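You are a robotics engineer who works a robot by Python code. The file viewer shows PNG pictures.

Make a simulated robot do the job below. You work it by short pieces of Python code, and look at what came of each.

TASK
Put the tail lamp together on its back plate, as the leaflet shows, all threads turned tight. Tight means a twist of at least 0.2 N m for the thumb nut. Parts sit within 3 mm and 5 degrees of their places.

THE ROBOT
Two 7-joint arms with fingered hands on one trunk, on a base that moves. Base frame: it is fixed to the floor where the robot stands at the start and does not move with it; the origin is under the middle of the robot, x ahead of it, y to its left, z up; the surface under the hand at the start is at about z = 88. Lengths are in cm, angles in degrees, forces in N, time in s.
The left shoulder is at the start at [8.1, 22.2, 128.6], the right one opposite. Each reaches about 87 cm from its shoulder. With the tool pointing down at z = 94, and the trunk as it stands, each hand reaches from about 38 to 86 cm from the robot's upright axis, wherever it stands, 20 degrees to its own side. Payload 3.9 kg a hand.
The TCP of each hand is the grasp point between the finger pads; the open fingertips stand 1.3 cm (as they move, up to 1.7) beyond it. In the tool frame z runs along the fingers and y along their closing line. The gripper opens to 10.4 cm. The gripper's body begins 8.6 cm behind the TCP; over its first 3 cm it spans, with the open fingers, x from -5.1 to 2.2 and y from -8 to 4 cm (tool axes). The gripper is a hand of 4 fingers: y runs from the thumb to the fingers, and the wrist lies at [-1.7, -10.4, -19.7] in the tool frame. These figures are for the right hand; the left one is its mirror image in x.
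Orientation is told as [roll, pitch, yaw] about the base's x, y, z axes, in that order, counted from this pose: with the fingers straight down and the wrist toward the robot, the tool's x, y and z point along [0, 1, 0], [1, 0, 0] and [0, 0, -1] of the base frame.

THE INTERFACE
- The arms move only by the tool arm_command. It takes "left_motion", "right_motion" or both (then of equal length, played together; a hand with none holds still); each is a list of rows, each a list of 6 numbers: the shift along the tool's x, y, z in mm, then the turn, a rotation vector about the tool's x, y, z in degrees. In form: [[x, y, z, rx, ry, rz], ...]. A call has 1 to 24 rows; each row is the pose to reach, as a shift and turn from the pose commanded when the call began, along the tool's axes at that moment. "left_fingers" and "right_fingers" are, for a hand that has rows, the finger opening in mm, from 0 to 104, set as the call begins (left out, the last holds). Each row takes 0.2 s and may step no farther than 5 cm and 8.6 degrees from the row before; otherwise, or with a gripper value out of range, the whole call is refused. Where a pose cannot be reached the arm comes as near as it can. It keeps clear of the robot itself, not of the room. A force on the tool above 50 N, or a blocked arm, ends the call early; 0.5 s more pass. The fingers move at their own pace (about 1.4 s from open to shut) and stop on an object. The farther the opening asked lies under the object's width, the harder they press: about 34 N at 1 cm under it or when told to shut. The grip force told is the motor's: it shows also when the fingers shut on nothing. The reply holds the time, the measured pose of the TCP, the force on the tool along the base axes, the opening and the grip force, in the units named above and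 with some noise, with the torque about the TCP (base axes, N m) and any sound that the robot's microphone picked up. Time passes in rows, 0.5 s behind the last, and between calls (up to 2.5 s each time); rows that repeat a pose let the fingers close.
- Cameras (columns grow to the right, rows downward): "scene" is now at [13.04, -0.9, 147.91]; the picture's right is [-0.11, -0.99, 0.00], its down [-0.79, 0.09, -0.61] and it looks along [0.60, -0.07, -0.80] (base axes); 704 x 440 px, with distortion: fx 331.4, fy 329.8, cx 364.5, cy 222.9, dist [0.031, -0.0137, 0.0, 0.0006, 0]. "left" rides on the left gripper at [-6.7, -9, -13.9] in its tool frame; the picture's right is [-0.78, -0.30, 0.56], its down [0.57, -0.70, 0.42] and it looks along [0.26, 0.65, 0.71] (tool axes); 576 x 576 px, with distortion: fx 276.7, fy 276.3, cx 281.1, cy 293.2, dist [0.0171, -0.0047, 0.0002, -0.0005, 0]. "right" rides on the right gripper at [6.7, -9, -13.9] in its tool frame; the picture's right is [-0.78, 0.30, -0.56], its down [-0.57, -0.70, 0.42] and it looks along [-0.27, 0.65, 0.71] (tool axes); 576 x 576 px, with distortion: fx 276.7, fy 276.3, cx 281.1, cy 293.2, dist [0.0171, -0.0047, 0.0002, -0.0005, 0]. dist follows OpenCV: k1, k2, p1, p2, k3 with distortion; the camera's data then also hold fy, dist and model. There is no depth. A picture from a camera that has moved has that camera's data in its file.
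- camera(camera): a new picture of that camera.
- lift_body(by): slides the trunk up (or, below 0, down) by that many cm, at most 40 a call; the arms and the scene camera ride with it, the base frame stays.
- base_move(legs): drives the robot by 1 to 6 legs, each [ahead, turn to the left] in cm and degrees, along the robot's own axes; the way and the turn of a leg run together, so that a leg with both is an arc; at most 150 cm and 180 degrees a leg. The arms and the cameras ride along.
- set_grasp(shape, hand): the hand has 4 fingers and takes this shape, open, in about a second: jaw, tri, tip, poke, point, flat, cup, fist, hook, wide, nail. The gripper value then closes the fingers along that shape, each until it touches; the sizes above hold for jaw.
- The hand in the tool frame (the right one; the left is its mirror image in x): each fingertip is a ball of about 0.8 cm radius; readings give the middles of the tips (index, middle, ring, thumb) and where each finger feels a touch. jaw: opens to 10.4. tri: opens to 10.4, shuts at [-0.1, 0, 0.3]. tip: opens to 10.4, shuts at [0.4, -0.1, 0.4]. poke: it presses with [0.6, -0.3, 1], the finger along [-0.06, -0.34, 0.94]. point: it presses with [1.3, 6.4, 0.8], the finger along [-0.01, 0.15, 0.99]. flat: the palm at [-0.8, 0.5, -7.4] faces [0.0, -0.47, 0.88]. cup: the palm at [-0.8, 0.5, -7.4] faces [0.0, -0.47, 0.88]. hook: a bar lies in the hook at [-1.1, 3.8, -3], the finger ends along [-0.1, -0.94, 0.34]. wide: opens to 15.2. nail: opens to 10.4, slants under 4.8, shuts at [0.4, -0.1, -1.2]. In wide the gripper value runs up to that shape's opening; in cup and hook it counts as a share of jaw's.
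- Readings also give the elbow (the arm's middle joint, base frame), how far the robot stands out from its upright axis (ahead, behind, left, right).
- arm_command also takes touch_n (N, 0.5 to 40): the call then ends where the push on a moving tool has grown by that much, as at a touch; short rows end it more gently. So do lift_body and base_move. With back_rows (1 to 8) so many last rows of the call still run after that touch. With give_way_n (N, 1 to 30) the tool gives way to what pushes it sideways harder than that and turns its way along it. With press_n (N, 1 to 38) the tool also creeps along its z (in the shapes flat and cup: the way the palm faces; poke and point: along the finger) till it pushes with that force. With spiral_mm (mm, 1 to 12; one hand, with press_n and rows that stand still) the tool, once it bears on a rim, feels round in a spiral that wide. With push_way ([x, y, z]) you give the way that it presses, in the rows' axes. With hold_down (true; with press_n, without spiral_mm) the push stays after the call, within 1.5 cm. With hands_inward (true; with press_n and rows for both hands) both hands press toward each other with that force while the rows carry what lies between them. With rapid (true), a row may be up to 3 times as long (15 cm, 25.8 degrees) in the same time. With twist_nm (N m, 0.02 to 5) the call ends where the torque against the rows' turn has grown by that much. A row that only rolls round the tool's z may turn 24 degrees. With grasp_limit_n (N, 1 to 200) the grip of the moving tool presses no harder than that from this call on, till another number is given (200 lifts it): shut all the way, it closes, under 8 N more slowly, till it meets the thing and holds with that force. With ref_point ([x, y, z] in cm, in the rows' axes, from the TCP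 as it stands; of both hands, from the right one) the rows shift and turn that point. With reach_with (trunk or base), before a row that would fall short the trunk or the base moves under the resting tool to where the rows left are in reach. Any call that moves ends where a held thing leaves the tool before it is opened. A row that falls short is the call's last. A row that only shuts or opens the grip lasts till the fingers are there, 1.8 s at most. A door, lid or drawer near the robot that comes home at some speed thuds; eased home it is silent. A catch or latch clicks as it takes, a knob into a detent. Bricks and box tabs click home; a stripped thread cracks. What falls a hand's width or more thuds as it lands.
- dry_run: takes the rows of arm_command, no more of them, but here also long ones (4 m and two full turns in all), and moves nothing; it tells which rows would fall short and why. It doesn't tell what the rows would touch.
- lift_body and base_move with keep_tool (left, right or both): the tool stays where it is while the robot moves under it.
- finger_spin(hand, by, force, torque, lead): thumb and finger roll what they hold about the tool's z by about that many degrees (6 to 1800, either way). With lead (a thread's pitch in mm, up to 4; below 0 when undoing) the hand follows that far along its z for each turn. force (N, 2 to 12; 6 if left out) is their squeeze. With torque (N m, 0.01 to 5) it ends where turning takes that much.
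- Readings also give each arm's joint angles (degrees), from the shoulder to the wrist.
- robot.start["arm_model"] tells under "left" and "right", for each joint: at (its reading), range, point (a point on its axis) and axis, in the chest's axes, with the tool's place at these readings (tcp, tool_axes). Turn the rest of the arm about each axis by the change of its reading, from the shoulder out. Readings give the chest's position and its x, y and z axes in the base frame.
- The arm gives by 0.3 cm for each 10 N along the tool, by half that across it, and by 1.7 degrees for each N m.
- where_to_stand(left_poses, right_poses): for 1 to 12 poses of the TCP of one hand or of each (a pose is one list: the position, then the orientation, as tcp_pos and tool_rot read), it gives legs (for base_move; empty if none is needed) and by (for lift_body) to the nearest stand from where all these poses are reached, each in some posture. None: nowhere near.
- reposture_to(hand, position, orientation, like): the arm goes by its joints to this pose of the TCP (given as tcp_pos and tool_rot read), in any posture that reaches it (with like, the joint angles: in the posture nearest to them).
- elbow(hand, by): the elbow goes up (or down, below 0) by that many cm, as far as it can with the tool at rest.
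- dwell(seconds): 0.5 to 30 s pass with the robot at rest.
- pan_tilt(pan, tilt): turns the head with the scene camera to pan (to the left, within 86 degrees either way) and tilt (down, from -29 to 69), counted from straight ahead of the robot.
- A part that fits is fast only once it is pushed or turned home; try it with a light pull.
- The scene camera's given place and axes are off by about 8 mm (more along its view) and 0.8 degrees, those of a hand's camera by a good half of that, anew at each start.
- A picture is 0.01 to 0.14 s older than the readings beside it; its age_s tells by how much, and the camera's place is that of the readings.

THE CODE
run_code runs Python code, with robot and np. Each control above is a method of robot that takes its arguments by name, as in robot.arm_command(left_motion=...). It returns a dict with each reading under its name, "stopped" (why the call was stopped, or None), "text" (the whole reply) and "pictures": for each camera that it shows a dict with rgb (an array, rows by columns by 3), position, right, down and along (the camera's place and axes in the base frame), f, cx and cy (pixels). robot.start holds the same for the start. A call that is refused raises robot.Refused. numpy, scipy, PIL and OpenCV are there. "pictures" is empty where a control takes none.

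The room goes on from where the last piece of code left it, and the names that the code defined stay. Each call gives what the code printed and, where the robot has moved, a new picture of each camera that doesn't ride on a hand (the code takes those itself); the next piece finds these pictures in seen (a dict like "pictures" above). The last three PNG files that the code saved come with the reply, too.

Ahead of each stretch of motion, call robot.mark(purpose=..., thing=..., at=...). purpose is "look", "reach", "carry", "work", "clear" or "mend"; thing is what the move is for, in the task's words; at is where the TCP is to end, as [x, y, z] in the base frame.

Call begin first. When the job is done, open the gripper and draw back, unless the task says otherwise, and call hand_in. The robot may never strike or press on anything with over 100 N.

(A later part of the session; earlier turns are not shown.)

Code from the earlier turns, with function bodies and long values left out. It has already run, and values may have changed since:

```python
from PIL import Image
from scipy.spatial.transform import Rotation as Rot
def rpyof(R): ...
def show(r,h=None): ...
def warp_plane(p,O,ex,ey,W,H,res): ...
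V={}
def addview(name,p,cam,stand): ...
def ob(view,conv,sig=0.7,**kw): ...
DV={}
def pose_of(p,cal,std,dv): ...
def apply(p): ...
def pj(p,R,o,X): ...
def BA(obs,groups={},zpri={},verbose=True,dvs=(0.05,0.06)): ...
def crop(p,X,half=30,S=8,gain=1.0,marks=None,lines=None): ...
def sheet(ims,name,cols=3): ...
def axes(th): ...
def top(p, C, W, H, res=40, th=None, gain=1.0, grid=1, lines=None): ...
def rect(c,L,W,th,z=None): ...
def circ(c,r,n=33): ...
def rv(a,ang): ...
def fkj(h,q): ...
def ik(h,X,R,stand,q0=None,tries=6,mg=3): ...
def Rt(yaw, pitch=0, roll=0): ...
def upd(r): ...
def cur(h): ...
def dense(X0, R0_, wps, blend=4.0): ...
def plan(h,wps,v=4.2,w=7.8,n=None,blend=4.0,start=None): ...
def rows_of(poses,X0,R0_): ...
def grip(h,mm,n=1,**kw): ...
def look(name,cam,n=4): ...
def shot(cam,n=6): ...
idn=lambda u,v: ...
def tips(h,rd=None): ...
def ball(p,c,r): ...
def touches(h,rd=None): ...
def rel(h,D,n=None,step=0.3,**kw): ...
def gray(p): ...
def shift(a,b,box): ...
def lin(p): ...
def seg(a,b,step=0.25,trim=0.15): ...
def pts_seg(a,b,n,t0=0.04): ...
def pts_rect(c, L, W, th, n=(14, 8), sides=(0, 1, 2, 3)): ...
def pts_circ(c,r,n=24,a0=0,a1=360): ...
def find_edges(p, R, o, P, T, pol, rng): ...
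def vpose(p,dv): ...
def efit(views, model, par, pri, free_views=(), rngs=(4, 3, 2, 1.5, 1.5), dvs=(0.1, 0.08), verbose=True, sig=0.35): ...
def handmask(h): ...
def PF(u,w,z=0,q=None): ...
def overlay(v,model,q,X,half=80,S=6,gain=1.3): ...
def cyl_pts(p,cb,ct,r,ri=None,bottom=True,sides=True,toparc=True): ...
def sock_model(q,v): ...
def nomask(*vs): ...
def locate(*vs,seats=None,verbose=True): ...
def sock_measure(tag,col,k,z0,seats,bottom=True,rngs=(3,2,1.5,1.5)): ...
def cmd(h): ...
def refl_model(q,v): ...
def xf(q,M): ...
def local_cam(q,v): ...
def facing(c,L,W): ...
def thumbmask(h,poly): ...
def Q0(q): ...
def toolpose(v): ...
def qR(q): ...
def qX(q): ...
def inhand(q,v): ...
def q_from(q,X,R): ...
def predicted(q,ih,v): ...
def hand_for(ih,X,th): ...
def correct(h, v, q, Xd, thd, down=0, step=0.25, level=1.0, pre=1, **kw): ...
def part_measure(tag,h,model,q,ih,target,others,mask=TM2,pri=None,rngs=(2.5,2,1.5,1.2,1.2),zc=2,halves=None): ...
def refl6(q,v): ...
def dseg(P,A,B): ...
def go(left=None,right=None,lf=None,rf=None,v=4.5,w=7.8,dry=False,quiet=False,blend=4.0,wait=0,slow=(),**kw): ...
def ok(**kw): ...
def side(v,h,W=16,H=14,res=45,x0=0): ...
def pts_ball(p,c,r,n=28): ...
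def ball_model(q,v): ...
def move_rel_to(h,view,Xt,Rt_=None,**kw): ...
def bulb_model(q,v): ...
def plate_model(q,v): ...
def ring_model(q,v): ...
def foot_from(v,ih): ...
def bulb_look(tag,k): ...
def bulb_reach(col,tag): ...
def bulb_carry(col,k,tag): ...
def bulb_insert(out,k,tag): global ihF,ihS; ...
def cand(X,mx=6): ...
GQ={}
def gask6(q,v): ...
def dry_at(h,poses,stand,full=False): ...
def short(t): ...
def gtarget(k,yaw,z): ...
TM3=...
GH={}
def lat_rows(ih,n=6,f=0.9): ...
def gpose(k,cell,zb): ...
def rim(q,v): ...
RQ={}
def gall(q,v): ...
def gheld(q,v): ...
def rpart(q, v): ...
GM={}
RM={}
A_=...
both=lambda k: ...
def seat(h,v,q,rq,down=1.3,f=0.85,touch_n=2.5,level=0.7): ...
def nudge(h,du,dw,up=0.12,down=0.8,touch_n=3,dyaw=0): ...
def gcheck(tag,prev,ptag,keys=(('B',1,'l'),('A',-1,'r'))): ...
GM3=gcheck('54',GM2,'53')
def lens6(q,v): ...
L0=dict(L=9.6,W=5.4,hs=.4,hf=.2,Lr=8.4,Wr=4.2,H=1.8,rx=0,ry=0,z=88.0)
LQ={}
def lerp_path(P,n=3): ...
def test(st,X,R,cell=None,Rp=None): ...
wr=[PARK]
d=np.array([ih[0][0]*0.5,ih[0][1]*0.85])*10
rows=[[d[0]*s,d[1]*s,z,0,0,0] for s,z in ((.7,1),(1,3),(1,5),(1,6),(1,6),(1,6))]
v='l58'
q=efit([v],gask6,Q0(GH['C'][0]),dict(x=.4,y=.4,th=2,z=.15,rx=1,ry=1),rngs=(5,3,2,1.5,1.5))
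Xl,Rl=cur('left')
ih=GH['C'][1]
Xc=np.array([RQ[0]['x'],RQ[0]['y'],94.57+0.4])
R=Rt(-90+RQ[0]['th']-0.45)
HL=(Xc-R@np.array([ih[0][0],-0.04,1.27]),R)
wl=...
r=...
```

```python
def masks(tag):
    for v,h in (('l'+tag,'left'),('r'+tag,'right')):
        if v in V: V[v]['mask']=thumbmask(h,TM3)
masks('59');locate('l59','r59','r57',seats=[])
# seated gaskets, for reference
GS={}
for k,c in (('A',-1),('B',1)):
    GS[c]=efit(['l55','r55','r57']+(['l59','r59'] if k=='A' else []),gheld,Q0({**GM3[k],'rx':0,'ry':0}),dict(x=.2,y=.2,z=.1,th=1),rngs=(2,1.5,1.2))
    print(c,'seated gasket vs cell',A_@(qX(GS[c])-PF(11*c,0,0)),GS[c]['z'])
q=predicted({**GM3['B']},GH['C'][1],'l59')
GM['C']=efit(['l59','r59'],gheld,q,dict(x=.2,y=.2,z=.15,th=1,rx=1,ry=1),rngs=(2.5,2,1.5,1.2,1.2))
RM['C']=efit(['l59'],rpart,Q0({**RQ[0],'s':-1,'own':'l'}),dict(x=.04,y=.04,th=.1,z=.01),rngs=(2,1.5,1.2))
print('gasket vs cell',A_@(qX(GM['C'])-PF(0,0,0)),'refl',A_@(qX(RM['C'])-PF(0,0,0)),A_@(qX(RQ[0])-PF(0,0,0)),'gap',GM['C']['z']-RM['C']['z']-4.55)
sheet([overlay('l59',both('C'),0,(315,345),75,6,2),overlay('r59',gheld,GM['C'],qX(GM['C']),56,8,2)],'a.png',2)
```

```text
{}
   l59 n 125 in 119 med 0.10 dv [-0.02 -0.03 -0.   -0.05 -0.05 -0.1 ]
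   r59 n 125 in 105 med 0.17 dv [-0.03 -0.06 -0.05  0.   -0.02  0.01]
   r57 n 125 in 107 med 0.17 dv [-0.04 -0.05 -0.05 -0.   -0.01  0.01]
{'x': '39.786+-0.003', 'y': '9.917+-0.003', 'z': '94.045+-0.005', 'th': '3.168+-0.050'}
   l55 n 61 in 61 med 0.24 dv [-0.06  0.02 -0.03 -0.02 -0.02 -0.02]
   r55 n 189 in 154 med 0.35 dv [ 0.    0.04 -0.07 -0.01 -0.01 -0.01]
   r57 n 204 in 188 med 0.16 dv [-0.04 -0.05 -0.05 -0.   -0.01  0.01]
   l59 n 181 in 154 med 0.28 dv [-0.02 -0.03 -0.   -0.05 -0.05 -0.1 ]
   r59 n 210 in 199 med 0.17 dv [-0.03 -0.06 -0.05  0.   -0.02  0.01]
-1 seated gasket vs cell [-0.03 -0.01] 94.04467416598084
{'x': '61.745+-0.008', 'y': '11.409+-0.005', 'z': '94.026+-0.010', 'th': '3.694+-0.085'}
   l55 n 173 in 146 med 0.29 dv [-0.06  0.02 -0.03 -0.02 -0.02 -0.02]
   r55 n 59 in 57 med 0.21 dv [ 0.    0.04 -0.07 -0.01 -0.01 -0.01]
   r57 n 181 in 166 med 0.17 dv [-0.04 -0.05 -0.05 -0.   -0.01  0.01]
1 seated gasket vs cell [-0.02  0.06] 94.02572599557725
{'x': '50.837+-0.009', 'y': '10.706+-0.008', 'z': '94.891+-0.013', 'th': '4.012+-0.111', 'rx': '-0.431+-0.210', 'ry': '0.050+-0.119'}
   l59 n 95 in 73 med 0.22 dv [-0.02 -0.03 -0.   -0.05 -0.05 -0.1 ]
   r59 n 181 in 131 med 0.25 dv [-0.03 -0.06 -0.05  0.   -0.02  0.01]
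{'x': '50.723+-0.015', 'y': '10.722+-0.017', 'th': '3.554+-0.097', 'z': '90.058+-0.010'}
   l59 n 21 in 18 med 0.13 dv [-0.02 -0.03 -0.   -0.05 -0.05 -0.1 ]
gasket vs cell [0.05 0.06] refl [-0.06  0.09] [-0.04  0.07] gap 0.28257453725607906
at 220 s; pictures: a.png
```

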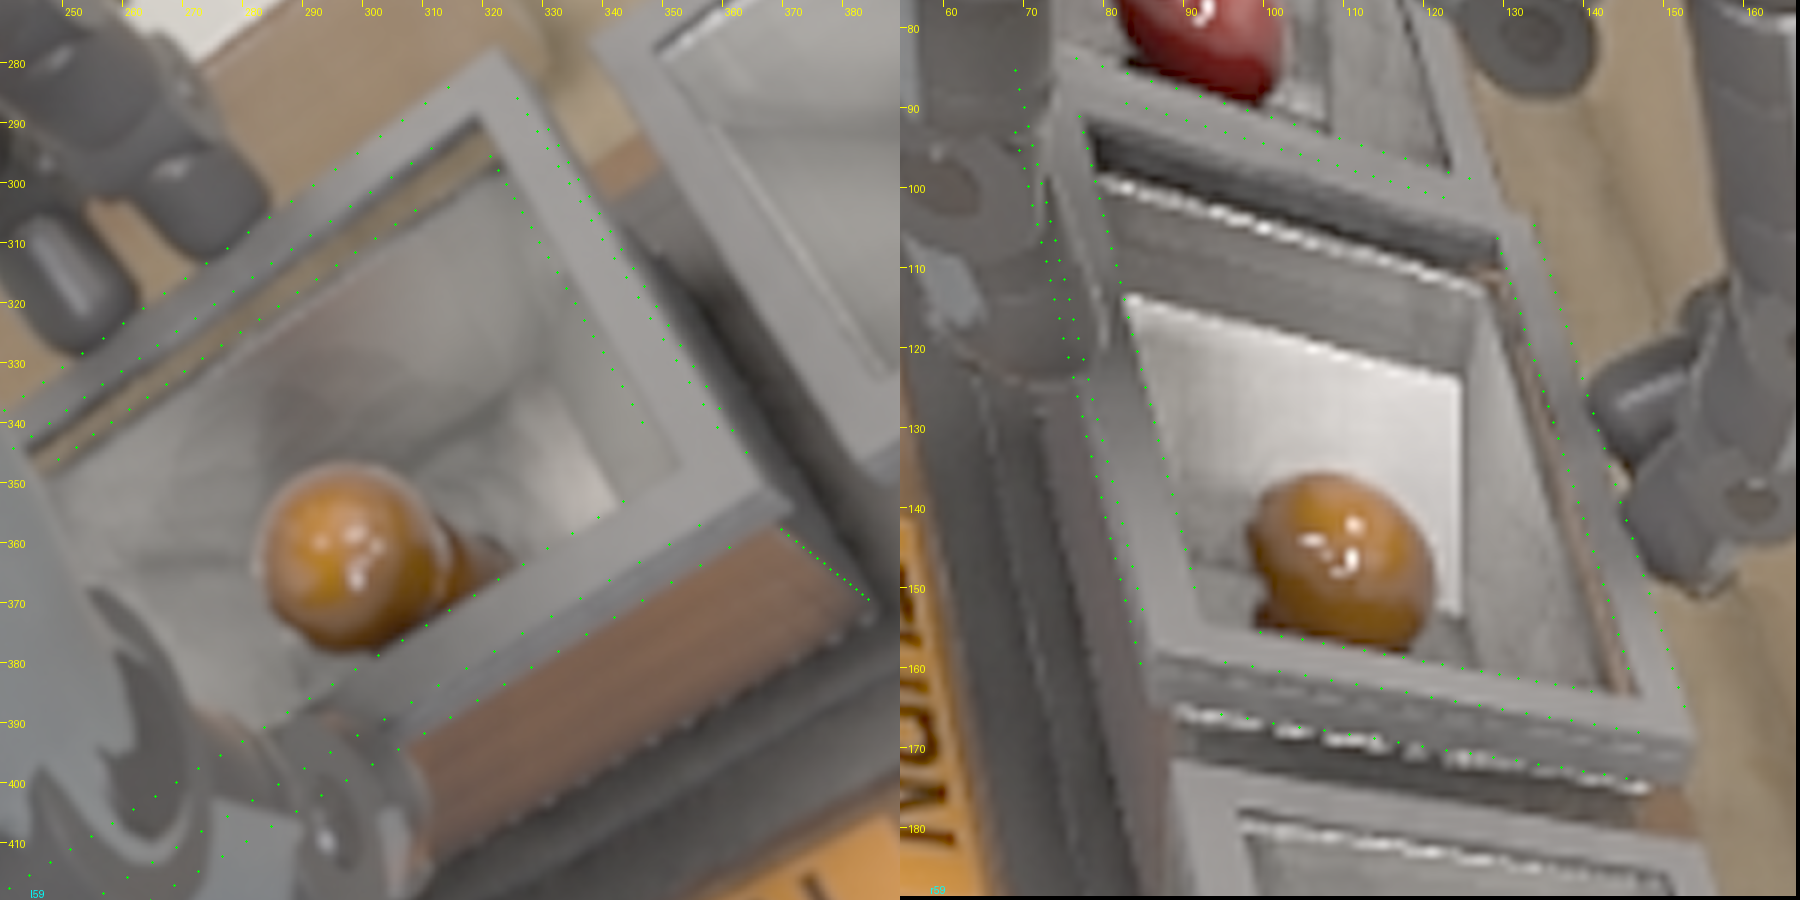

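```python
def gtop(q,v):
    L,W,H,t=q['L'],q['W'],q['H'],q['t'];c=local_cam(q,v);f=facing(c,9,5);nf=[i for i in range(4) if i not in f];M=[]
    if f: M.append((*pts_rect([0,0,H],L,W,0,(28,18),f),1,3))
    if 3 in nf: M.append((*pts_rect([0,0,H],L,W,0,(28,18),[3]),0,4))
    if v[0]=='l': M.append((*pts_rect([0,0,0],L,W,0,(28,18),[1]),0,4))
    fi=facing(c,7,3);nfi=[i for i in range(4) if i not in fi]
    if fi: M.append((*pts_rect([0,0,H],L-2*t,W-2*t,0,(28,18),fi),0,3))
    if nfi: M.append((*pts_rect([0,0,H],L-2*t,W-2*t,0,(28,18),nfi),-1,5))
    return xf(q,M)
print('pred',qX(q),q['th'],q['rx'],q['ry'],toolpose('l59')[0])
for z0,x0 in ((94.95,50.8),(95.05,50.7)):
    g=efit(['l59','r59'],gtop,Q0({**q,'z':z0,'x':x0,'y':10.72}),dict(x=.2,y=.2,z=.15,th=1,rx=1,ry=1),rngs=(3,2.5,2,1.5,1.2,1.2))
    print('gasket vs cell',A_@(qX(g)-PF(0,0,0)))
sheet([overlay('l59',gtop,g,(325,325),56,8,2),overlay('r59',gtop,g,qX(GM['C']),56,8,2)],'a.png',2)
```

```text
pred [50.76 10.76 95.01] 3.54330095808612 -0.14276005642209602 0.6684548205899427 [50.67 10.66 96.24]
{'x': '50.670+-0.009', 'y': '10.680+-0.008', 'z': '94.848+-0.011', 'th': '3.498+-0.107', 'rx': '-0.966+-0.181', 'ry': '2.005+-0.112'}
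   l59 n 116 in 99 med 0.20 dv [-0.02 -0.03 -0.   -0.05 -0.05 -0.1 ]
   r59 n 146 in 121 med 0.17 dv [-0.03 -0.06 -0.05  0.   -0.02  0.01]
gasket vs cell [-0.12  0.05]
{'x': '50.670+-0.009', 'y': '10.680+-0.008', 'z': '94.849+-0.011', 'th': '3.480+-0.108', 'rx': '-0.948+-0.181', 'ry': '2.004+-0.112'}
   l59 n 116 in 99 med 0.20 dv [-0.02 -0.03 -0.   -0.05 -0.05 -0.1 ]
   r59 n 147 in 120 med 0.19 dv [-0.03 -0.06 -0.05  0.   -0.02  0.01]
gasket vs cell [-0.12  0.05]
at 220 s; pictures: a.png
```

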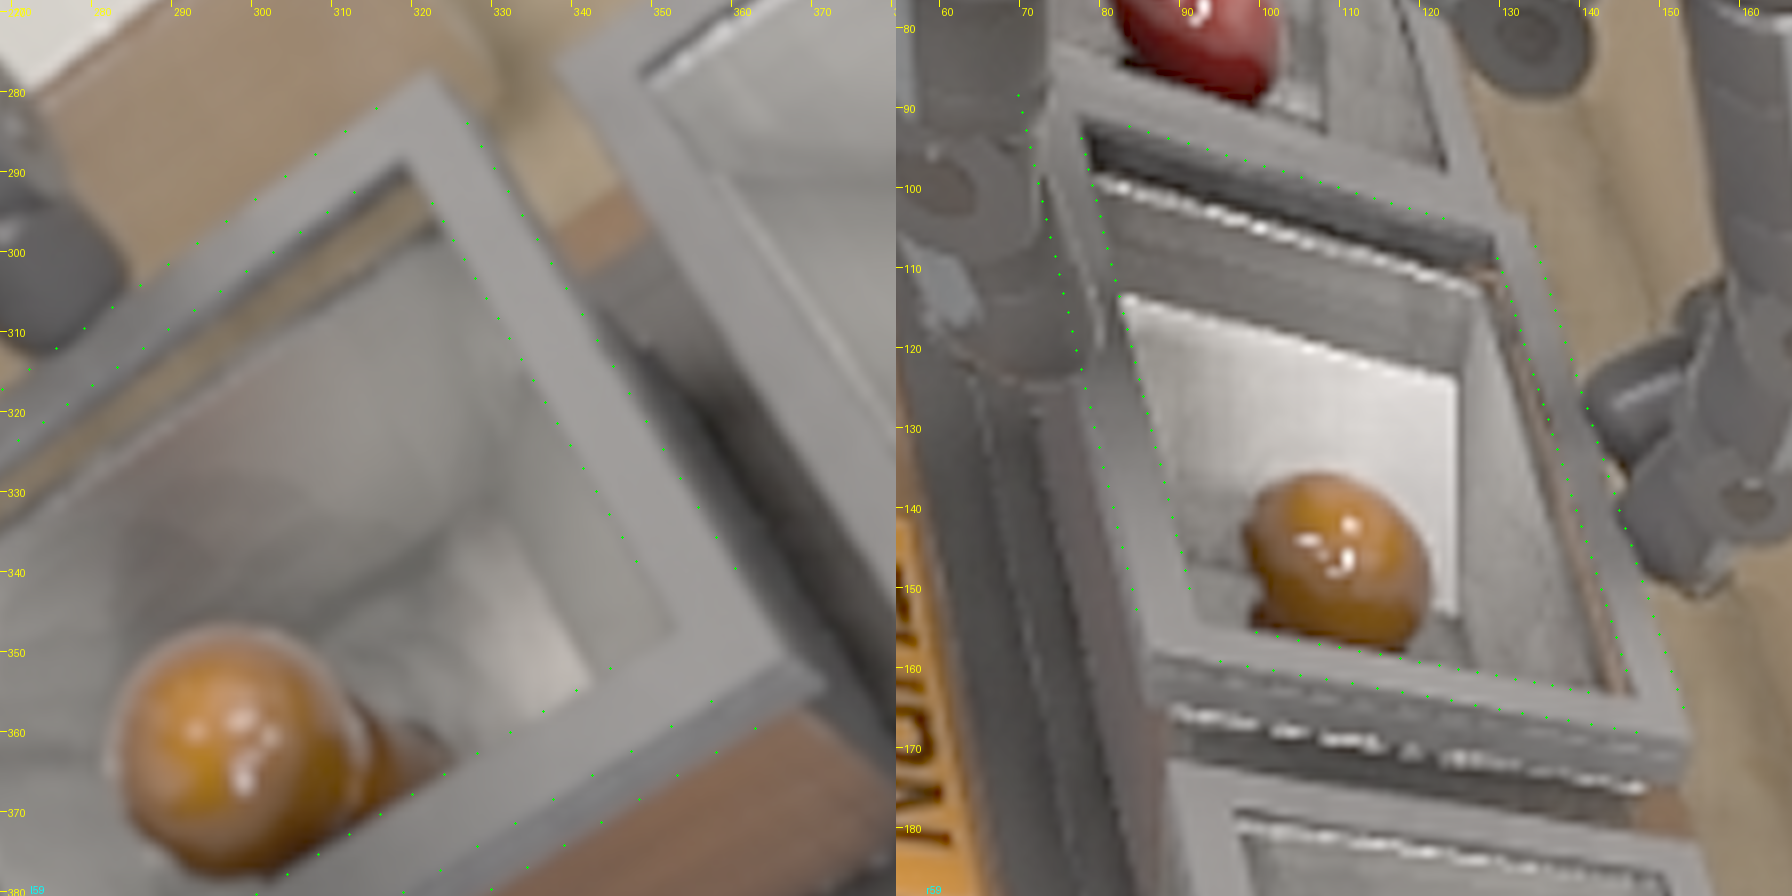

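```python
GM['C']=g
r=seat('left','l59',g,RM['C'],down=1.2,f=0.7,level=0.6)
def gcheck1(tag,prev,ptag,model=gtop):
    look('l'+tag,'left',8);look('r'+tag,'right',8);masks(tag);locate('l'+tag,'r'+tag,seats=[],verbose=False)
    G=efit(['l'+tag,'r'+tag],model,predicted(prev,inhand(prev,'l'+ptag),'l'+tag),dict(x=.2,y=.2,z=.2,th=1,rx=1.5,ry=1.5),rngs=(3,2.5,2,1.5,1.2,1.2))
    sheet([overlay('l'+tag,model,G,(315,335),75,6,2),overlay('r'+tag,model,G,qX(G),56,8,2)],'a.png',2);return G
g2=gcheck1('60',g,'59');print('vs cell',A_@(qX(g2)-PF(0,0,0)),g2['z']-94.04)
```

```text
{'clock': 221.8, 'stopped': "stopped in row 8 (left hand): the force on the tool changed by as much as was asked; the commanded pose now lies on the row's line, as far along as the tool got", 'robot x, y, heading': [59.03, 44.84, -85.2], 'chest position': [58.97, 44.94, 134.13]}
left pos [50.67 10.64 95.38] rot [  1.    0.4 -87. ] F [ 0.8 -0.7  2.1] T [0.04 0.02 0.01] gap 5.63 grip 4.5 q [  19.8    9.6  -80.6  110.3  -16.5 -100.1   81.3]
  > left_touch: [[-1.0, 3.1, 0.38], [1.05, 3.08, 0.4], -, [-0.01, -2.89, 0.4]]
  > left joints allow a turn about the tool's z of: [280.0, -30.0]
  > stops so far: 1
  > stopped in row 8 (left hand): the force on the tool changed by as much as was asked; the commanded pose now lies on the row's line, as far along as the tool got
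{'x': '50.693+-0.009', 'y': '10.662+-0.008', 'z': '94.033+-0.012', 'th': '3.476+-0.107', 'rx': '0.062+-0.179', 'ry': '0.134+-0.114'}
   l60 n 107 in 91 med 0.12 dv [ 0.01  0.05 -0.   -0.02 -0.   -0.02]
   r60 n 152 in 130 med 0.16 dv [-0.05 -0.07 -0.04 -0.01 -0.01  0.01]
vs cell [-0.1   0.03] -0.0072883680444135734
at 222 s; pictures: scene, a.png
```

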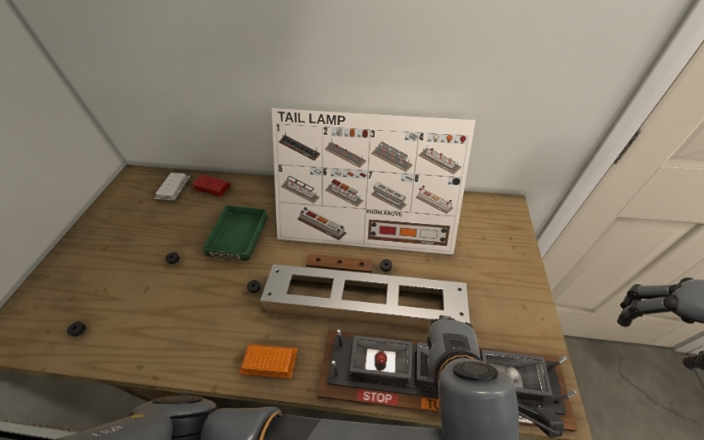

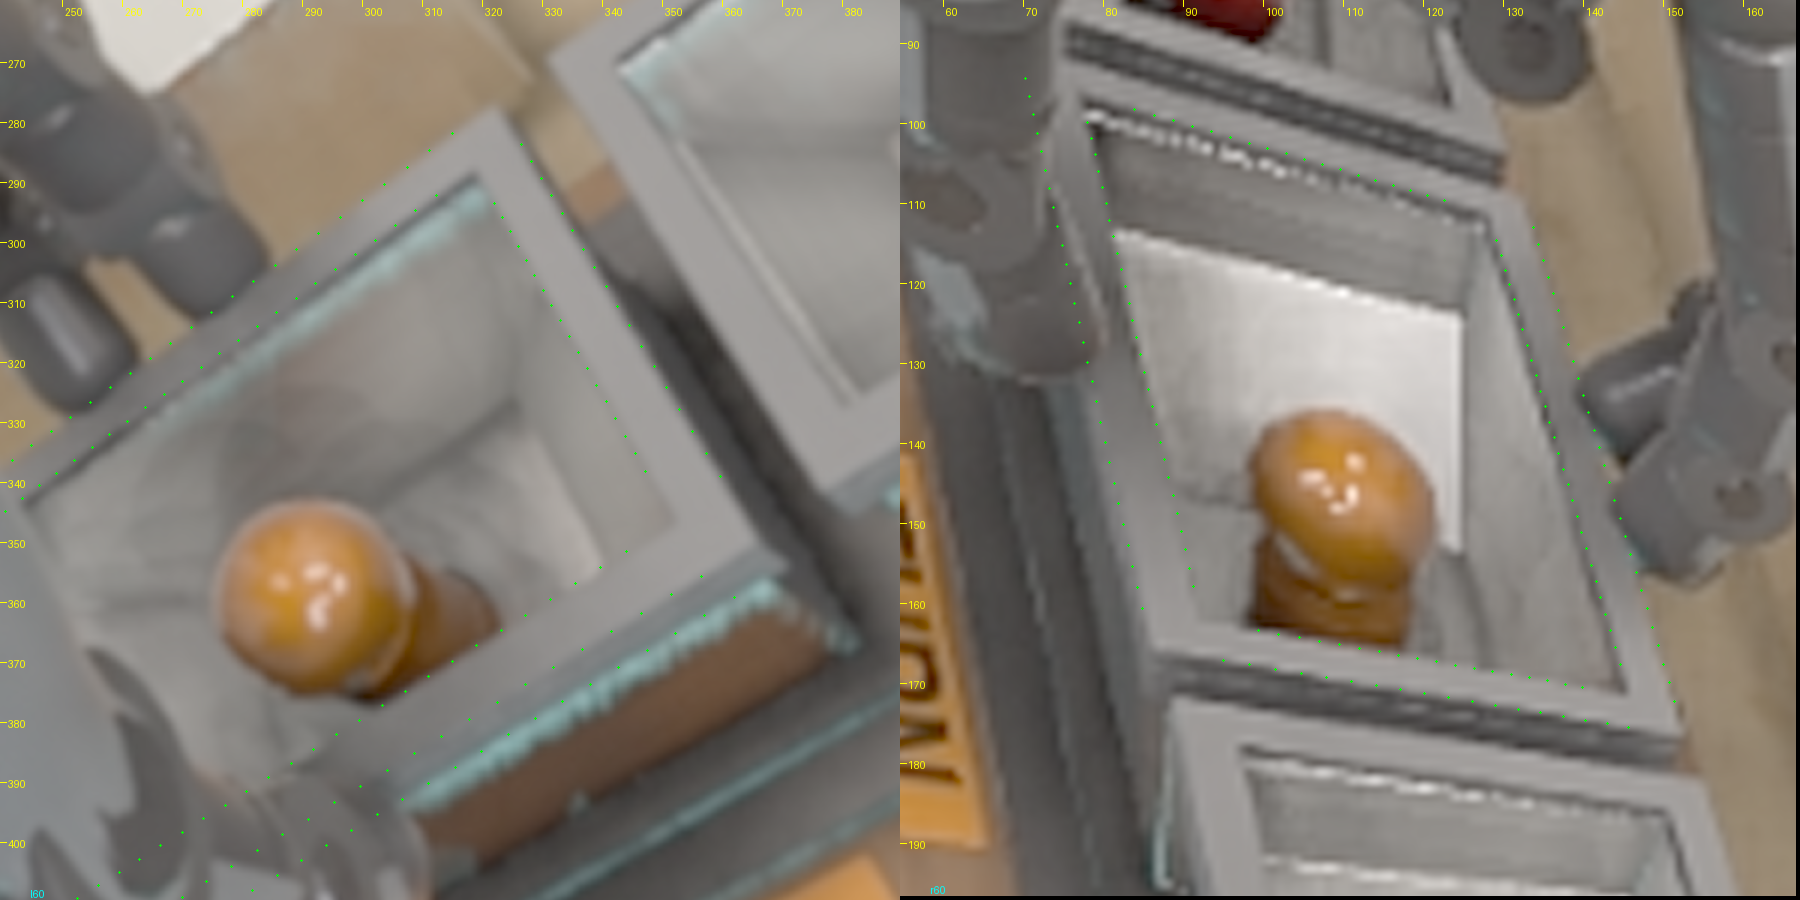

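```python
GS[0]=g2
Xl,Rl=cmd('left')
TO=(np.array([LQ['O']['x'],LQ['O']['y'],91.0]),Rt(LQ['O']['th']-90))
wl=[(Xl+[0,0,3],Rl,1),(Xl+[4,0,5.5],Rt(-86),3),(TO[0]+[-6,-1,9.5],TO[1],5),(TO[0]+[0,0,3],TO[1],2),TO]
print(ok(left=wl+[(TO[0]-[0,0,1],TO[1])]))
```

```text
11 rows: left hand would fall short: row 7, 8 (row 7: the arm would meet the robot's body; short by 4.3 cm and 0.0 degrees; another posture of the arm reaches the last pose; with reach_with the robot looks for a place from which the rows are in reach)
left fingertips at the last pose, as now bent (base frame): [[81.6, 10.1, 89.6], [83.7, 10.3, 89.6], [85.2, 14.7, 96.3], [82.0, 17.5, 89.7]]
False
at 222 s; pictures: scene
```

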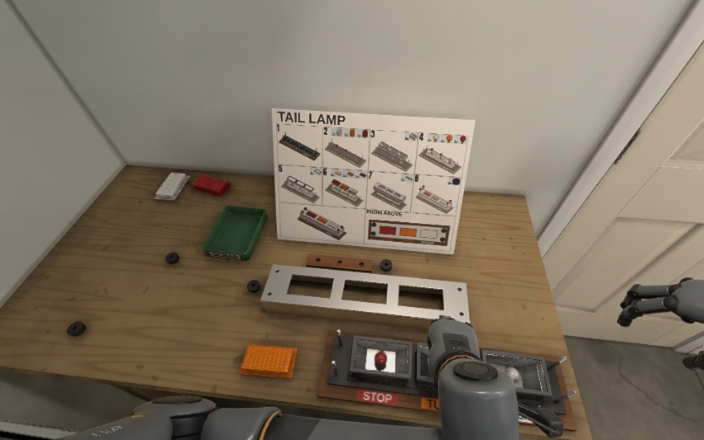

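```python
for dy in (4,6,8):
    wl=[(Xl+[0,0,3],Rl,1),(Xl+[5,-2,4.8],Rt(-86),3),(TO[0]+[-7,-dy-2,9],TO[1],5),(TO[0]+[0,-dy/4,3.5],TO[1],2),TO]
    good=ok(left=wl+[(TO[0]-[0,0,1],TO[1])])
    if good: break
if good:
    robot.mark(purpose='reach',thing='orange lens',at=(TO[0]-[0,0,.9]).round(1).tolist())
    r=go(left=wl,lf=67,wait=2,v=4,slow=['left'])
    look('l61','left',8);look('r61','right',8);look('s61','scene',8);masks('61');locate('l61','r61','s61',seats=[])
    sheet([Image.fromarray(np.asarray(V[v]['rgb']).astype(np.uint8)).resize((900,900),Image.BICUBIC) for v in ('l61','r61')],'a.png',2)
```

```text
12 rows: every row is in reach
left fingertips at the last pose, as now bent (base frame): [[81.6, 10.1, 89.6], [83.7, 10.3, 89.6], [85.2, 14.7, 96.3], [82.0, 17.5, 89.7]]
{'clock': 226.4, 'stopped': None, 'robot x, y, heading': [59.03, 44.84, -85.2], 'chest position': [58.95, 44.94, 134.12]}
left pos [82.18 14.01 90.88] rot [  0.    0.2 -85. ] F [-0.1  0.1 -0.8] T [0.01 0.   0.03] gap 6.66 grip 0.1 q [-19.3  66.3 -48.3 136.2 -16.9 -57.2  78.6]
  > left joints allow a turn about the tool's z of: [60.0, -100.0]
  > stops so far: 1
17 rows; off by {'left': array([-0.1 ,  0.14, -0.12])} elbows [106.93, 47.68, 121.22] [23.65, 41.25, 108.74]
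{}
   l61 n 0 in 0 med 0.00 dv [0. 0. 0. 0. 0. 0.]
   r61 n 126 in 105 med 0.18 dv [-0.04 -0.06 -0.05 -0.01 -0.01  0.02]
   s61 n 126 in 97 med 0.25 dv [-0.06  0.01  0.06  0.02  0.02  0.17]
at 226 s; pictures: scene, a.png
```

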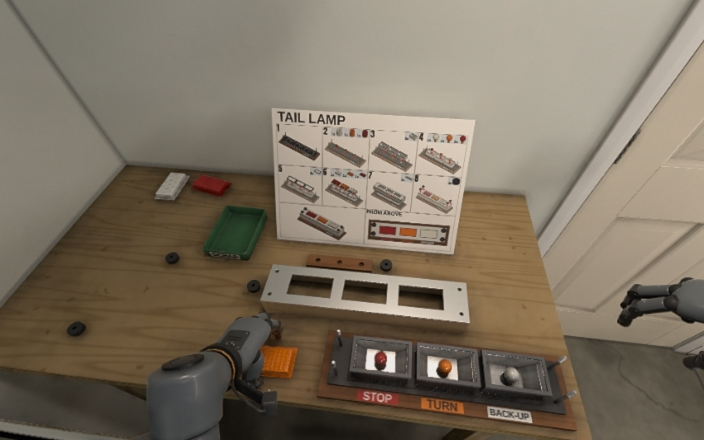

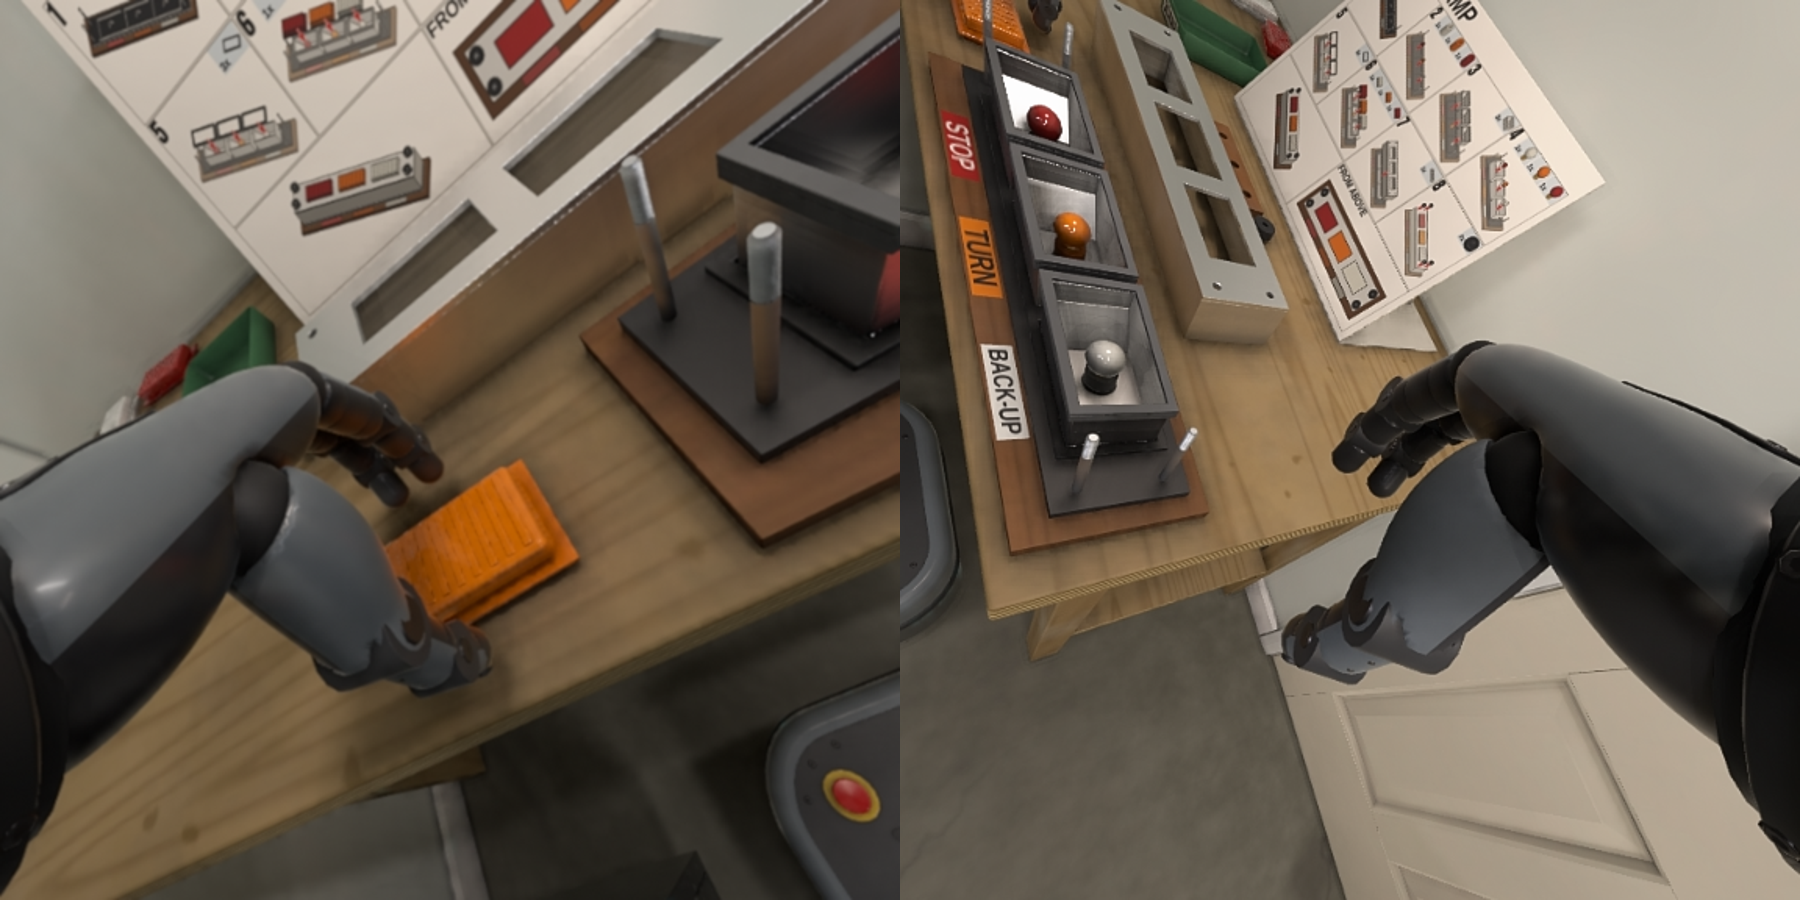

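```python
vs2=['l2','l7','l1','l17','l19','l14','l27','s50','pl5','l61','l59','l55','l52','l54']
with nomask('l2','l7','l1','l17','l19','l14','l27','pl5'):
    qO=efit(vs2,lens6,Q0({**LQ['O'],'hs':.55,'hf':.2,'Lr':8.3,'Wr':4.1,'H':1.9,'z':88.03}),dict(x=.5,y=.5,th=2,L=.05,W=.05,hs=.2,hf=.05,Lr=.2,Wr=.2,H=.3),free_views=['l2','l7','l17','l61'],rngs=(4,3,2,1.5,1.5))
LQ['O']=qO
DV.pop('l61');apply(V['l61'])
q=efit(['l61'],lens6,Q0(qO),dict(x=.4,y=.4,th=2,z=.08),rngs=(4,3,2,1.5,1.5))
ih=inhand(q,'l61');print('in tool',ih[0],Rot.from_matrix(ih[1]).as_euler('zyx',degrees=True),'tcp(view)',toolpose('l61')[0])
sheet([overlay('l61',lens6,q,qX(q),75,6,1.4)]+[overlay(v,lens6,qO,qX(qO)+[0,0,.8],hf,900//(2*hf),1.4) for v,hf in (('l59',56),('l7',90),('l52',56))],'a.png',2)
```

```text
{'x': '82.260+-0.006', 'y': '13.886+-0.006', 'th': '5.193+-0.057', 'L': '9.608+-0.014', 'W': '5.419+-0.011', 'hs': '0.575+-0.013', 'hf': '0.143+-0.040', 'Lr': '8.326+-0.061', 'Wr': '3.969+-0.039', 'H': '1.974+-0.019'}
   l2 n 64 in 64 med 0.14 dv [-0.01  0.17 -0.04 -0.03 -0.01  0.01]
   l7 n 64 in 64 med 0.15 dv [-0.06  0.06 -0.21  0.04  0.03 -0.02]
   l1 n 12 in 6 med 0.59 dv [-0.15 -0.07 -0.05  0.02 -0.06  0.04]
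   l17 n 64 in 59 med 0.08 dv [ 0.03  0.06 -0.12  0.03  0.02  0.01]
   l19 n 64 in 64 med 0.09 dv [ 0.11 -0.06  0.08 -0.01  0.04  0.04]
   l14 n 34 in 22 med 0.20 dv [ 0.01 -0.08  0.01 -0.01 -0.03 -0.07]
   l27 n 57 in 46 med 0.30 dv [-0.03 -0.04  0.02 -0.02 -0.02 -0.06]
   s50 n 32 in 17 med 0.56 dv [-0.05  0.01  0.06  0.01 -0.01  0.12]
   pl5 n 64 in 63 med 0.21 dv [-0.01 -0.01 -0.02  0.01 -0.    0.01]
   l61 n 38 in 38 med 0.12 dv [-0.06  0.14  0.08 -0.03 -0.01 -0.  ]
   l59 n 39 in 31 med 0.14 dv [-0.02 -0.03 -0.   -0.05 -0.05 -0.1 ]
   l55 n 43 in 43 med 0.17 dv [-0.06  0.02 -0.03 -0.02 -0.02 -0.02]
   l52 n 43 in 42 med 0.14 dv [-0.14  0.08 -0.02 -0.05 -0.05 -0.04]
   l54 n 42 in 38 med 0.25 dv [-0.06 -0.01  0.02 -0.02 -0.03 -0.05]
{'x': '82.112+-0.013', 'y': '13.823+-0.027', 'th': '5.065+-0.242', 'z': '88.099+-0.042'}
   l61 n 38 in 38 med 0.11 dv None
in tool [-0.01  0.06  2.92] [  0.07   0.03 179.79] tcp(view) [82.12 13.88 91.01]
at 226 s; pictures: a.png
```

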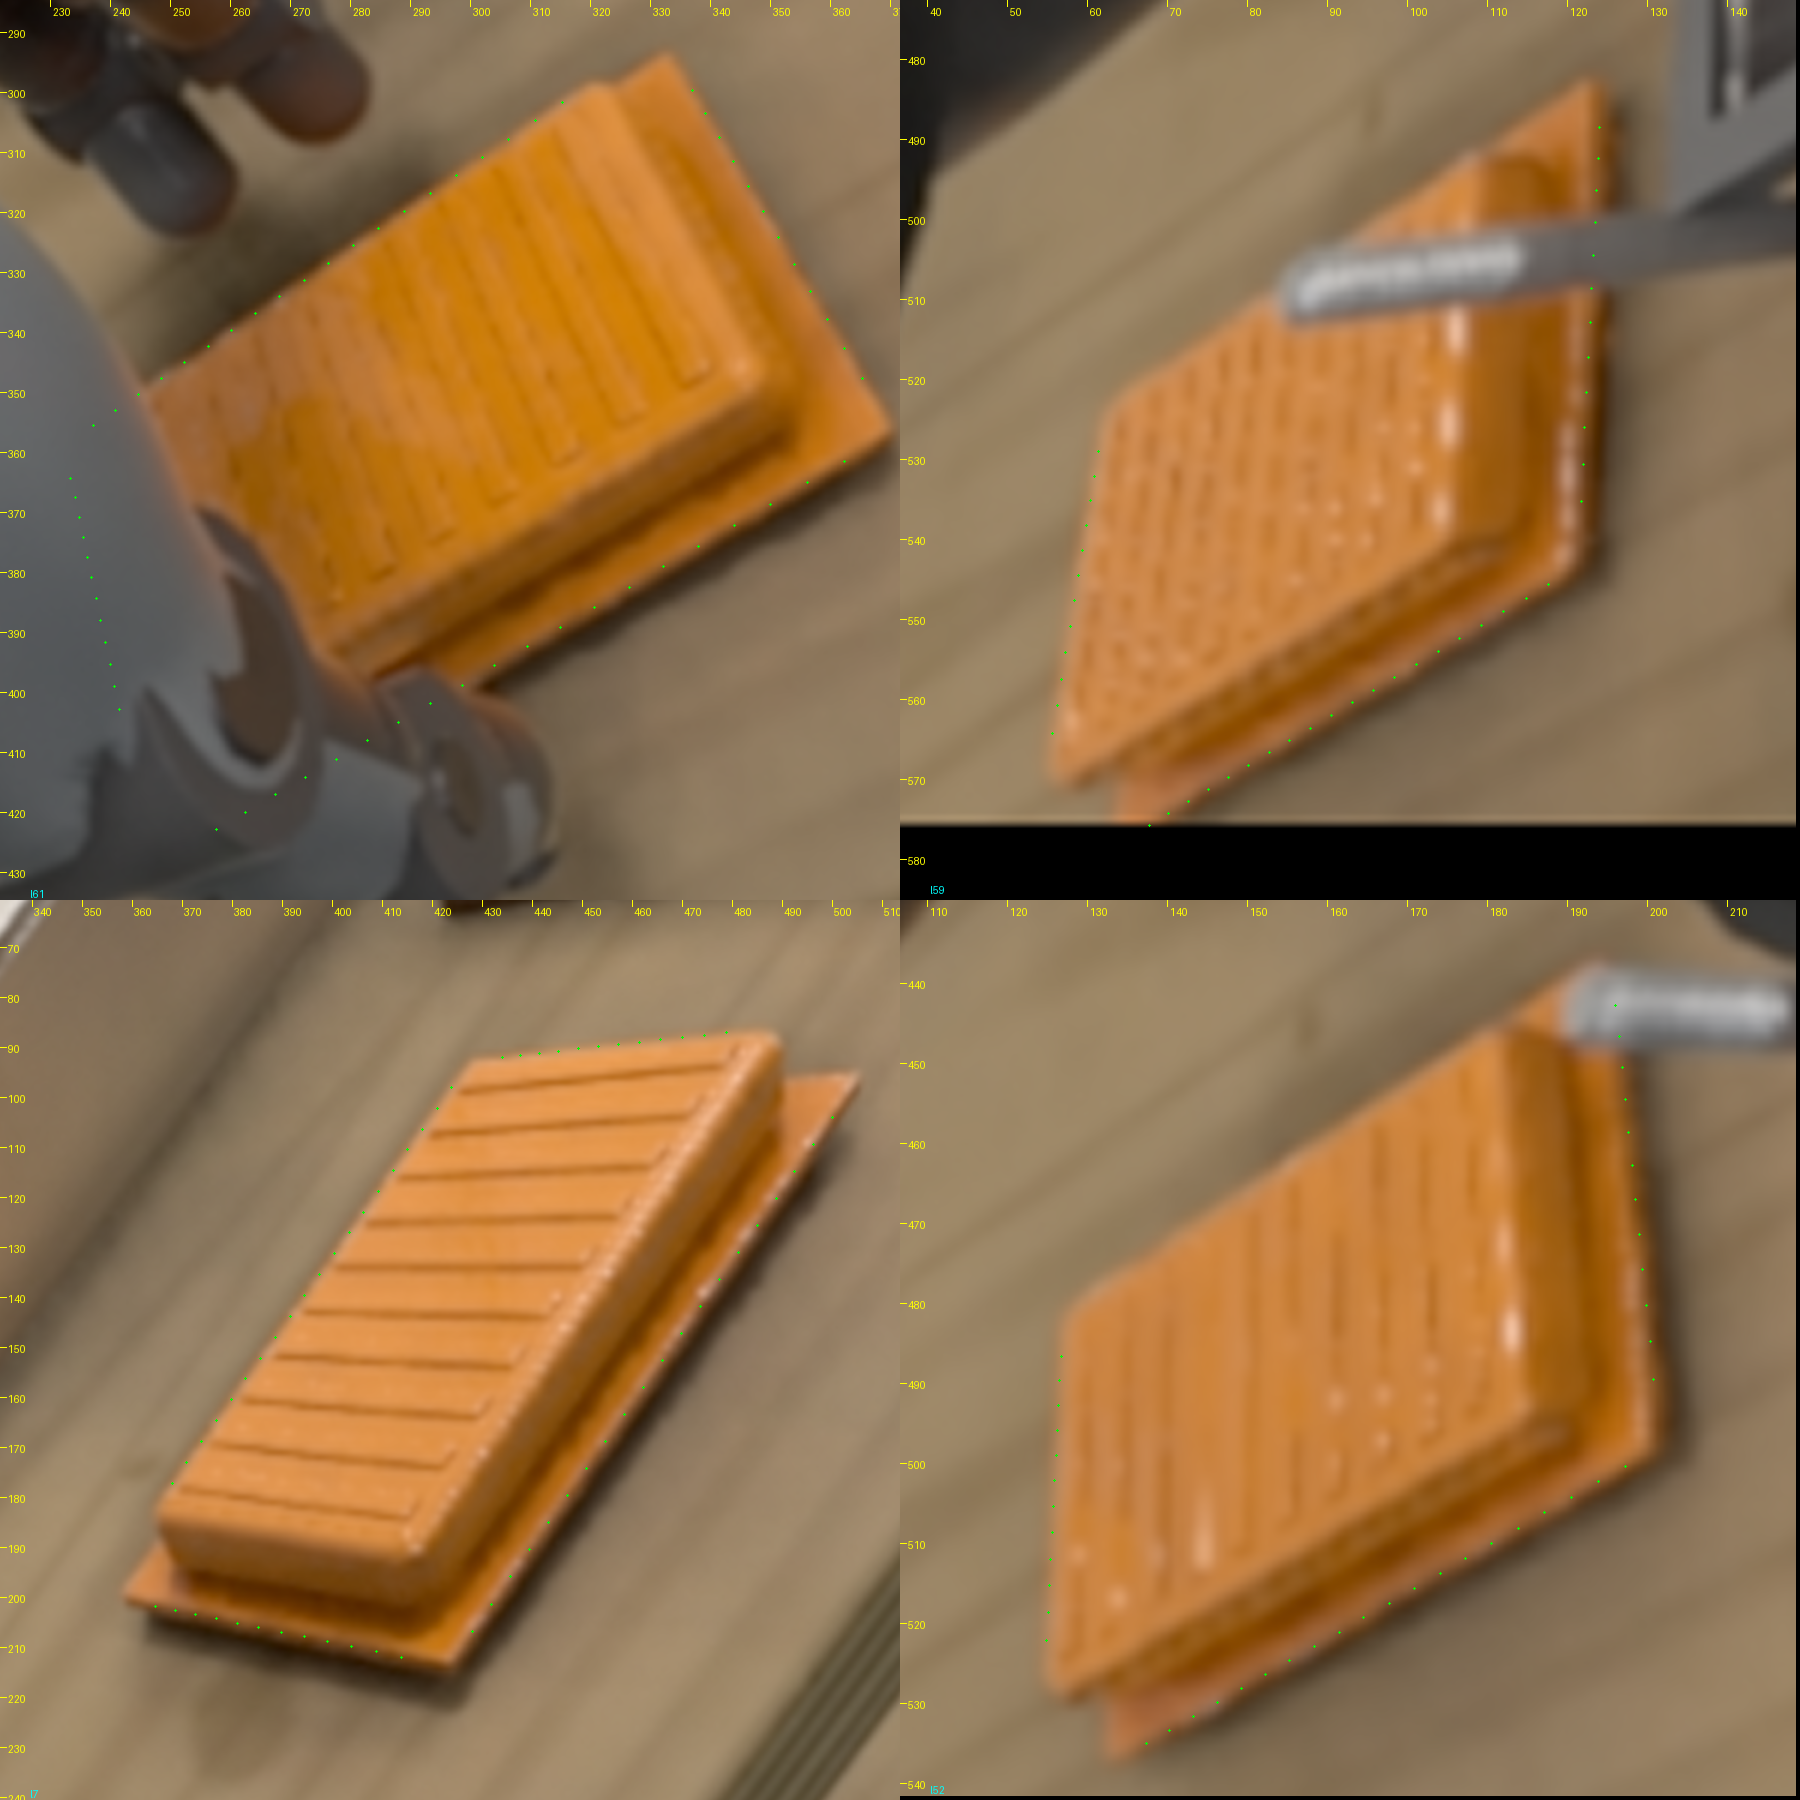

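```python
L0.update({k:qO[k] for k in 'L W hs hf Lr Wr H'.split()})
r=upd(robot.arm_command(left_motion=[[0,0.3,3.5,0,0,0],[0,0.5,6.5,0,0,0],[0,0.5,8.0,0,0,0]],left_fingers=52,touch_n=4));show(r,'left')
r=grip('left',0,n=2,grasp_limit_n=6)
look('l62','left',8);masks('62')
q=efit(['l62'],lens6,Q0(q),dict(x=.3,y=.3,th=2,z=.08,rx=.5,ry=.5),rngs=(4,3,2,1.5,1.5))
ih=inhand(q,'l62');LH={'O':(q,ih)};print('in tool',ih[0],Rot.from_matrix(ih[1]).as_euler('zyx',degrees=True),'tcp(view)',toolpose('l62')[0])
sheet([overlay('l62',lens6,q,qX(q),75,6,1.4)],'a.png',1)
```

```text
{'clock': 227.5, 'stopped': None, 'robot x, y, heading': [59.03, 44.84, -85.2], 'chest position': [58.96, 44.94, 134.12]}
left pos [82.34 13.92 90.31] rot [  0.    0.2 -85. ] F [-1.2  0.2 -0.5] T [ 0.   -0.03  0.01] gap 5.22 grip 0.2 q [-19.   65.4 -48.7 134.7 -17.5 -56.5  78.6]
  > left joints allow a turn about the tool's z of: [60.0, -100.0]
  > stops so far: 1
{'clock': 228.8, 'stopped': None, 'robot x, y, heading': [59.03, 44.84, -85.2], 'chest position': [58.96, 44.94, 134.12]}
left pos [82.34 13.92 90.33] rot [  0.    0.2 -85. ] F [0.3 0.1 0.7] T [ 0.    0.03 -0.02] gap 3.75 grip 6.6 q [-19.   65.4 -48.7 134.7 -17.4 -56.5  78.6]
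  > left_mean force: [0.1, 0.07, 0.47]
  > left_touch: [[-0.9, 2.1, 0.46], [1.07, 2.06, 0.52], -, [0.01, -2.26, 0.55]]
  > right_mean force: [0.03, -0.07, 0.14]
  > left joints allow a turn about the tool's z of: [60.0, -100.0]
  > stops so far: 1
tips [[-0.82, 2.72, 0.38], [1.08, 2.66, 0.38], [3.02, -0.68, -5.73], [0.03, -2.89, 0.33]]
{'x': '82.203+-0.017', 'y': '13.970+-0.036', 'th': '5.616+-0.305', 'z': '88.124+-0.048', 'rx': '-0.079+-0.473', 'ry': '0.006+-0.415'}
   l62 n 36 in 35 med 0.10 dv None
in tool [-0.03 -0.13  2.24] [  0.65  -0.04 179.78] tcp(view) [82.24 13.83 90.37]
at 229 s; pictures: scene, a.png
```

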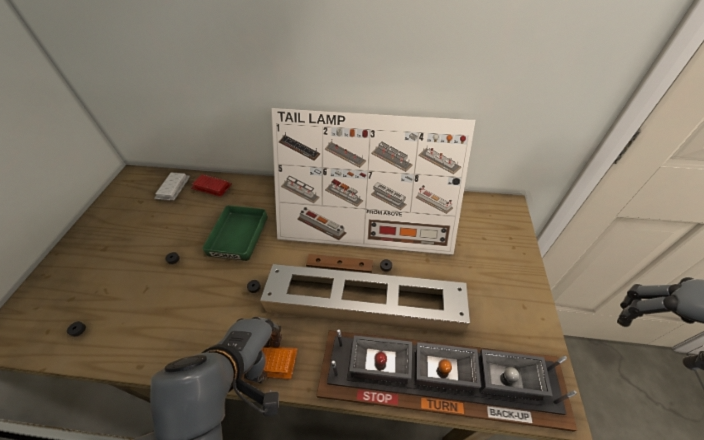

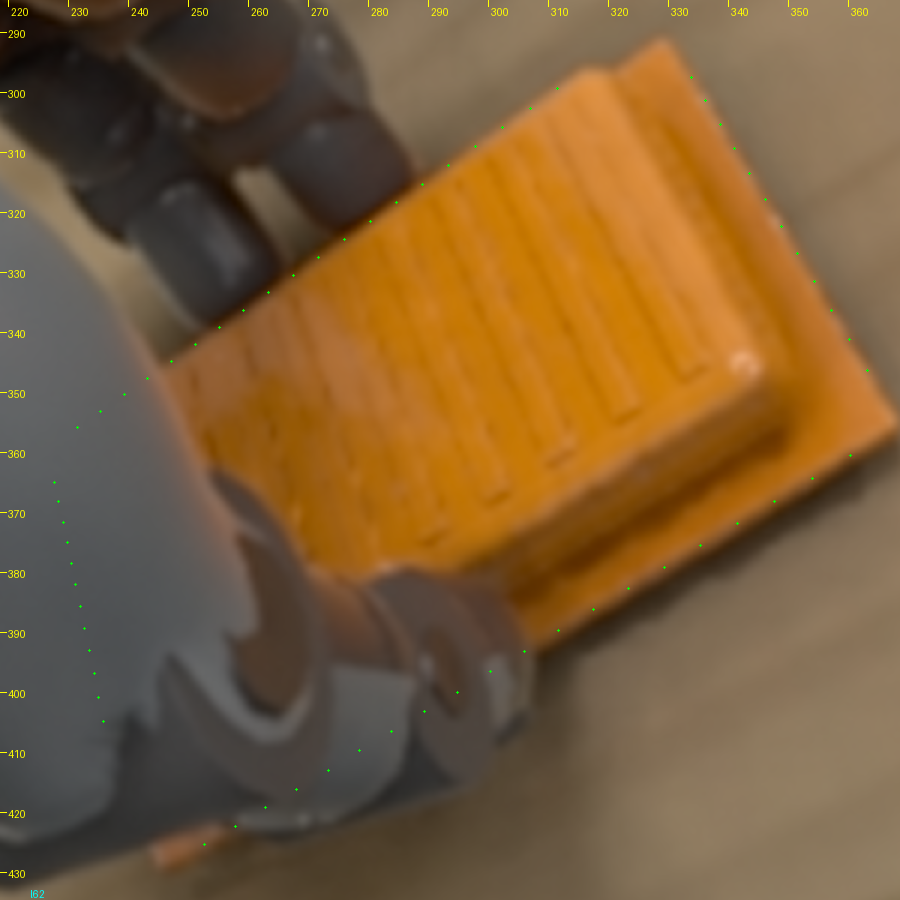

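```python
GS[0]=efit(['r61','s61','l60','r60'],gtop,Q0({**GS[0],'rx':0,'ry':0}),dict(x=.2,y=.2,z=.05,th=1),rngs=(2,1.5,1.2))
ZG=94.04+0.81
def lens_hover(ih,c,gap=0.4):
    X,R=hand_for(ih,[GS[c]['x'],GS[c]['y'],ZG+gap],GS[c]['th']+ (0 if abs((inth(ih)+90)%360-180)>90 else 0));return X,R
def hand_at(ih,X,th,near):
    o=[hand_for(ih,X,th+a) for a in (0,180)];return min(o,key=lambda p:np.linalg.norm(Rot.from_matrix(p[1]@near.T).as_rotvec()))
Xl,Rl=cur('left');HL=hand_at(LH['O'][1],[GS[0]['x'],GS[0]['y'],ZG+.4],GS[0]['th'],Rt(-86));print(HL[0],rpyof(HL[1]))
for dy in (6,8,10):
    wl=[(Xl+[0,0,2.5],Rl,1),(Xl+[-3,-dy,10],Rl,5),(HL[0]+[7,-3,3],HL[1],4),(HL[0]+[0,0,1.8],HL[1],1.2),HL]
    good=ok(left=wl+[(HL[0]-[0,0,1.2],HL[1])])
    if good: break
pp=np.array([p[0] for p in plan('left',wl,v=1)]);print([(round(p[0],1),round(p[1],1),round(p[2],1)) for p in pp if 60<p[0]<78][::2])
```

```text
{'x': '50.700+-0.007', 'y': '10.659+-0.005', 'z': '94.033+-0.009', 'th': '3.538+-0.071'}
   r61 n 166 in 157 med 0.16 dv [-0.04 -0.06 -0.05 -0.01 -0.01  0.02]
   s61 n 150 in 106 med 0.32 dv [-0.06  0.01  0.06  0.02  0.02  0.17]
   l60 n 107 in 90 med 0.13 dv [ 0.01  0.05 -0.   -0.02 -0.   -0.02]
   r60 n 152 in 130 med 0.18 dv [-0.05 -0.07 -0.04 -0.01 -0.01  0.01]
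[50.74 10.52 97.49] [ -0.04   0.22 -87.11]
12 rows: every row is in reach
left fingertips at the last pose, as now bent (base frame): [[50.0, 7.8, 95.9], [52.0, 7.9, 95.9], [53.7, 11.3, 102.1], [50.6, 13.4, 96.0]]
[(np.float64(77.4), np.float64(8.2), np.float64(99.9)), (np.float64(75.5), np.float64(7.9), np.float64(100.3)), (np.float64(73.5), np.float64(7.8), np.float64(100.4)), (np.float64(71.5), np.float64(7.8), np.float64(100.4)), (np.float64(69.6), np.float64(7.7), np.float64(100.4)), (np.float64(67.6), np.float64(7.7), np.float64(100.4)), (np.float64(65.6), np.float64(7.7), np.float64(100.4)), (np.float64(63.6), np.float64(7.6), np.float64(100.4)), (np.float64(61.6), np.float64(7.6), np.float64(100.5))]
at 229 s; pictures: scene
```

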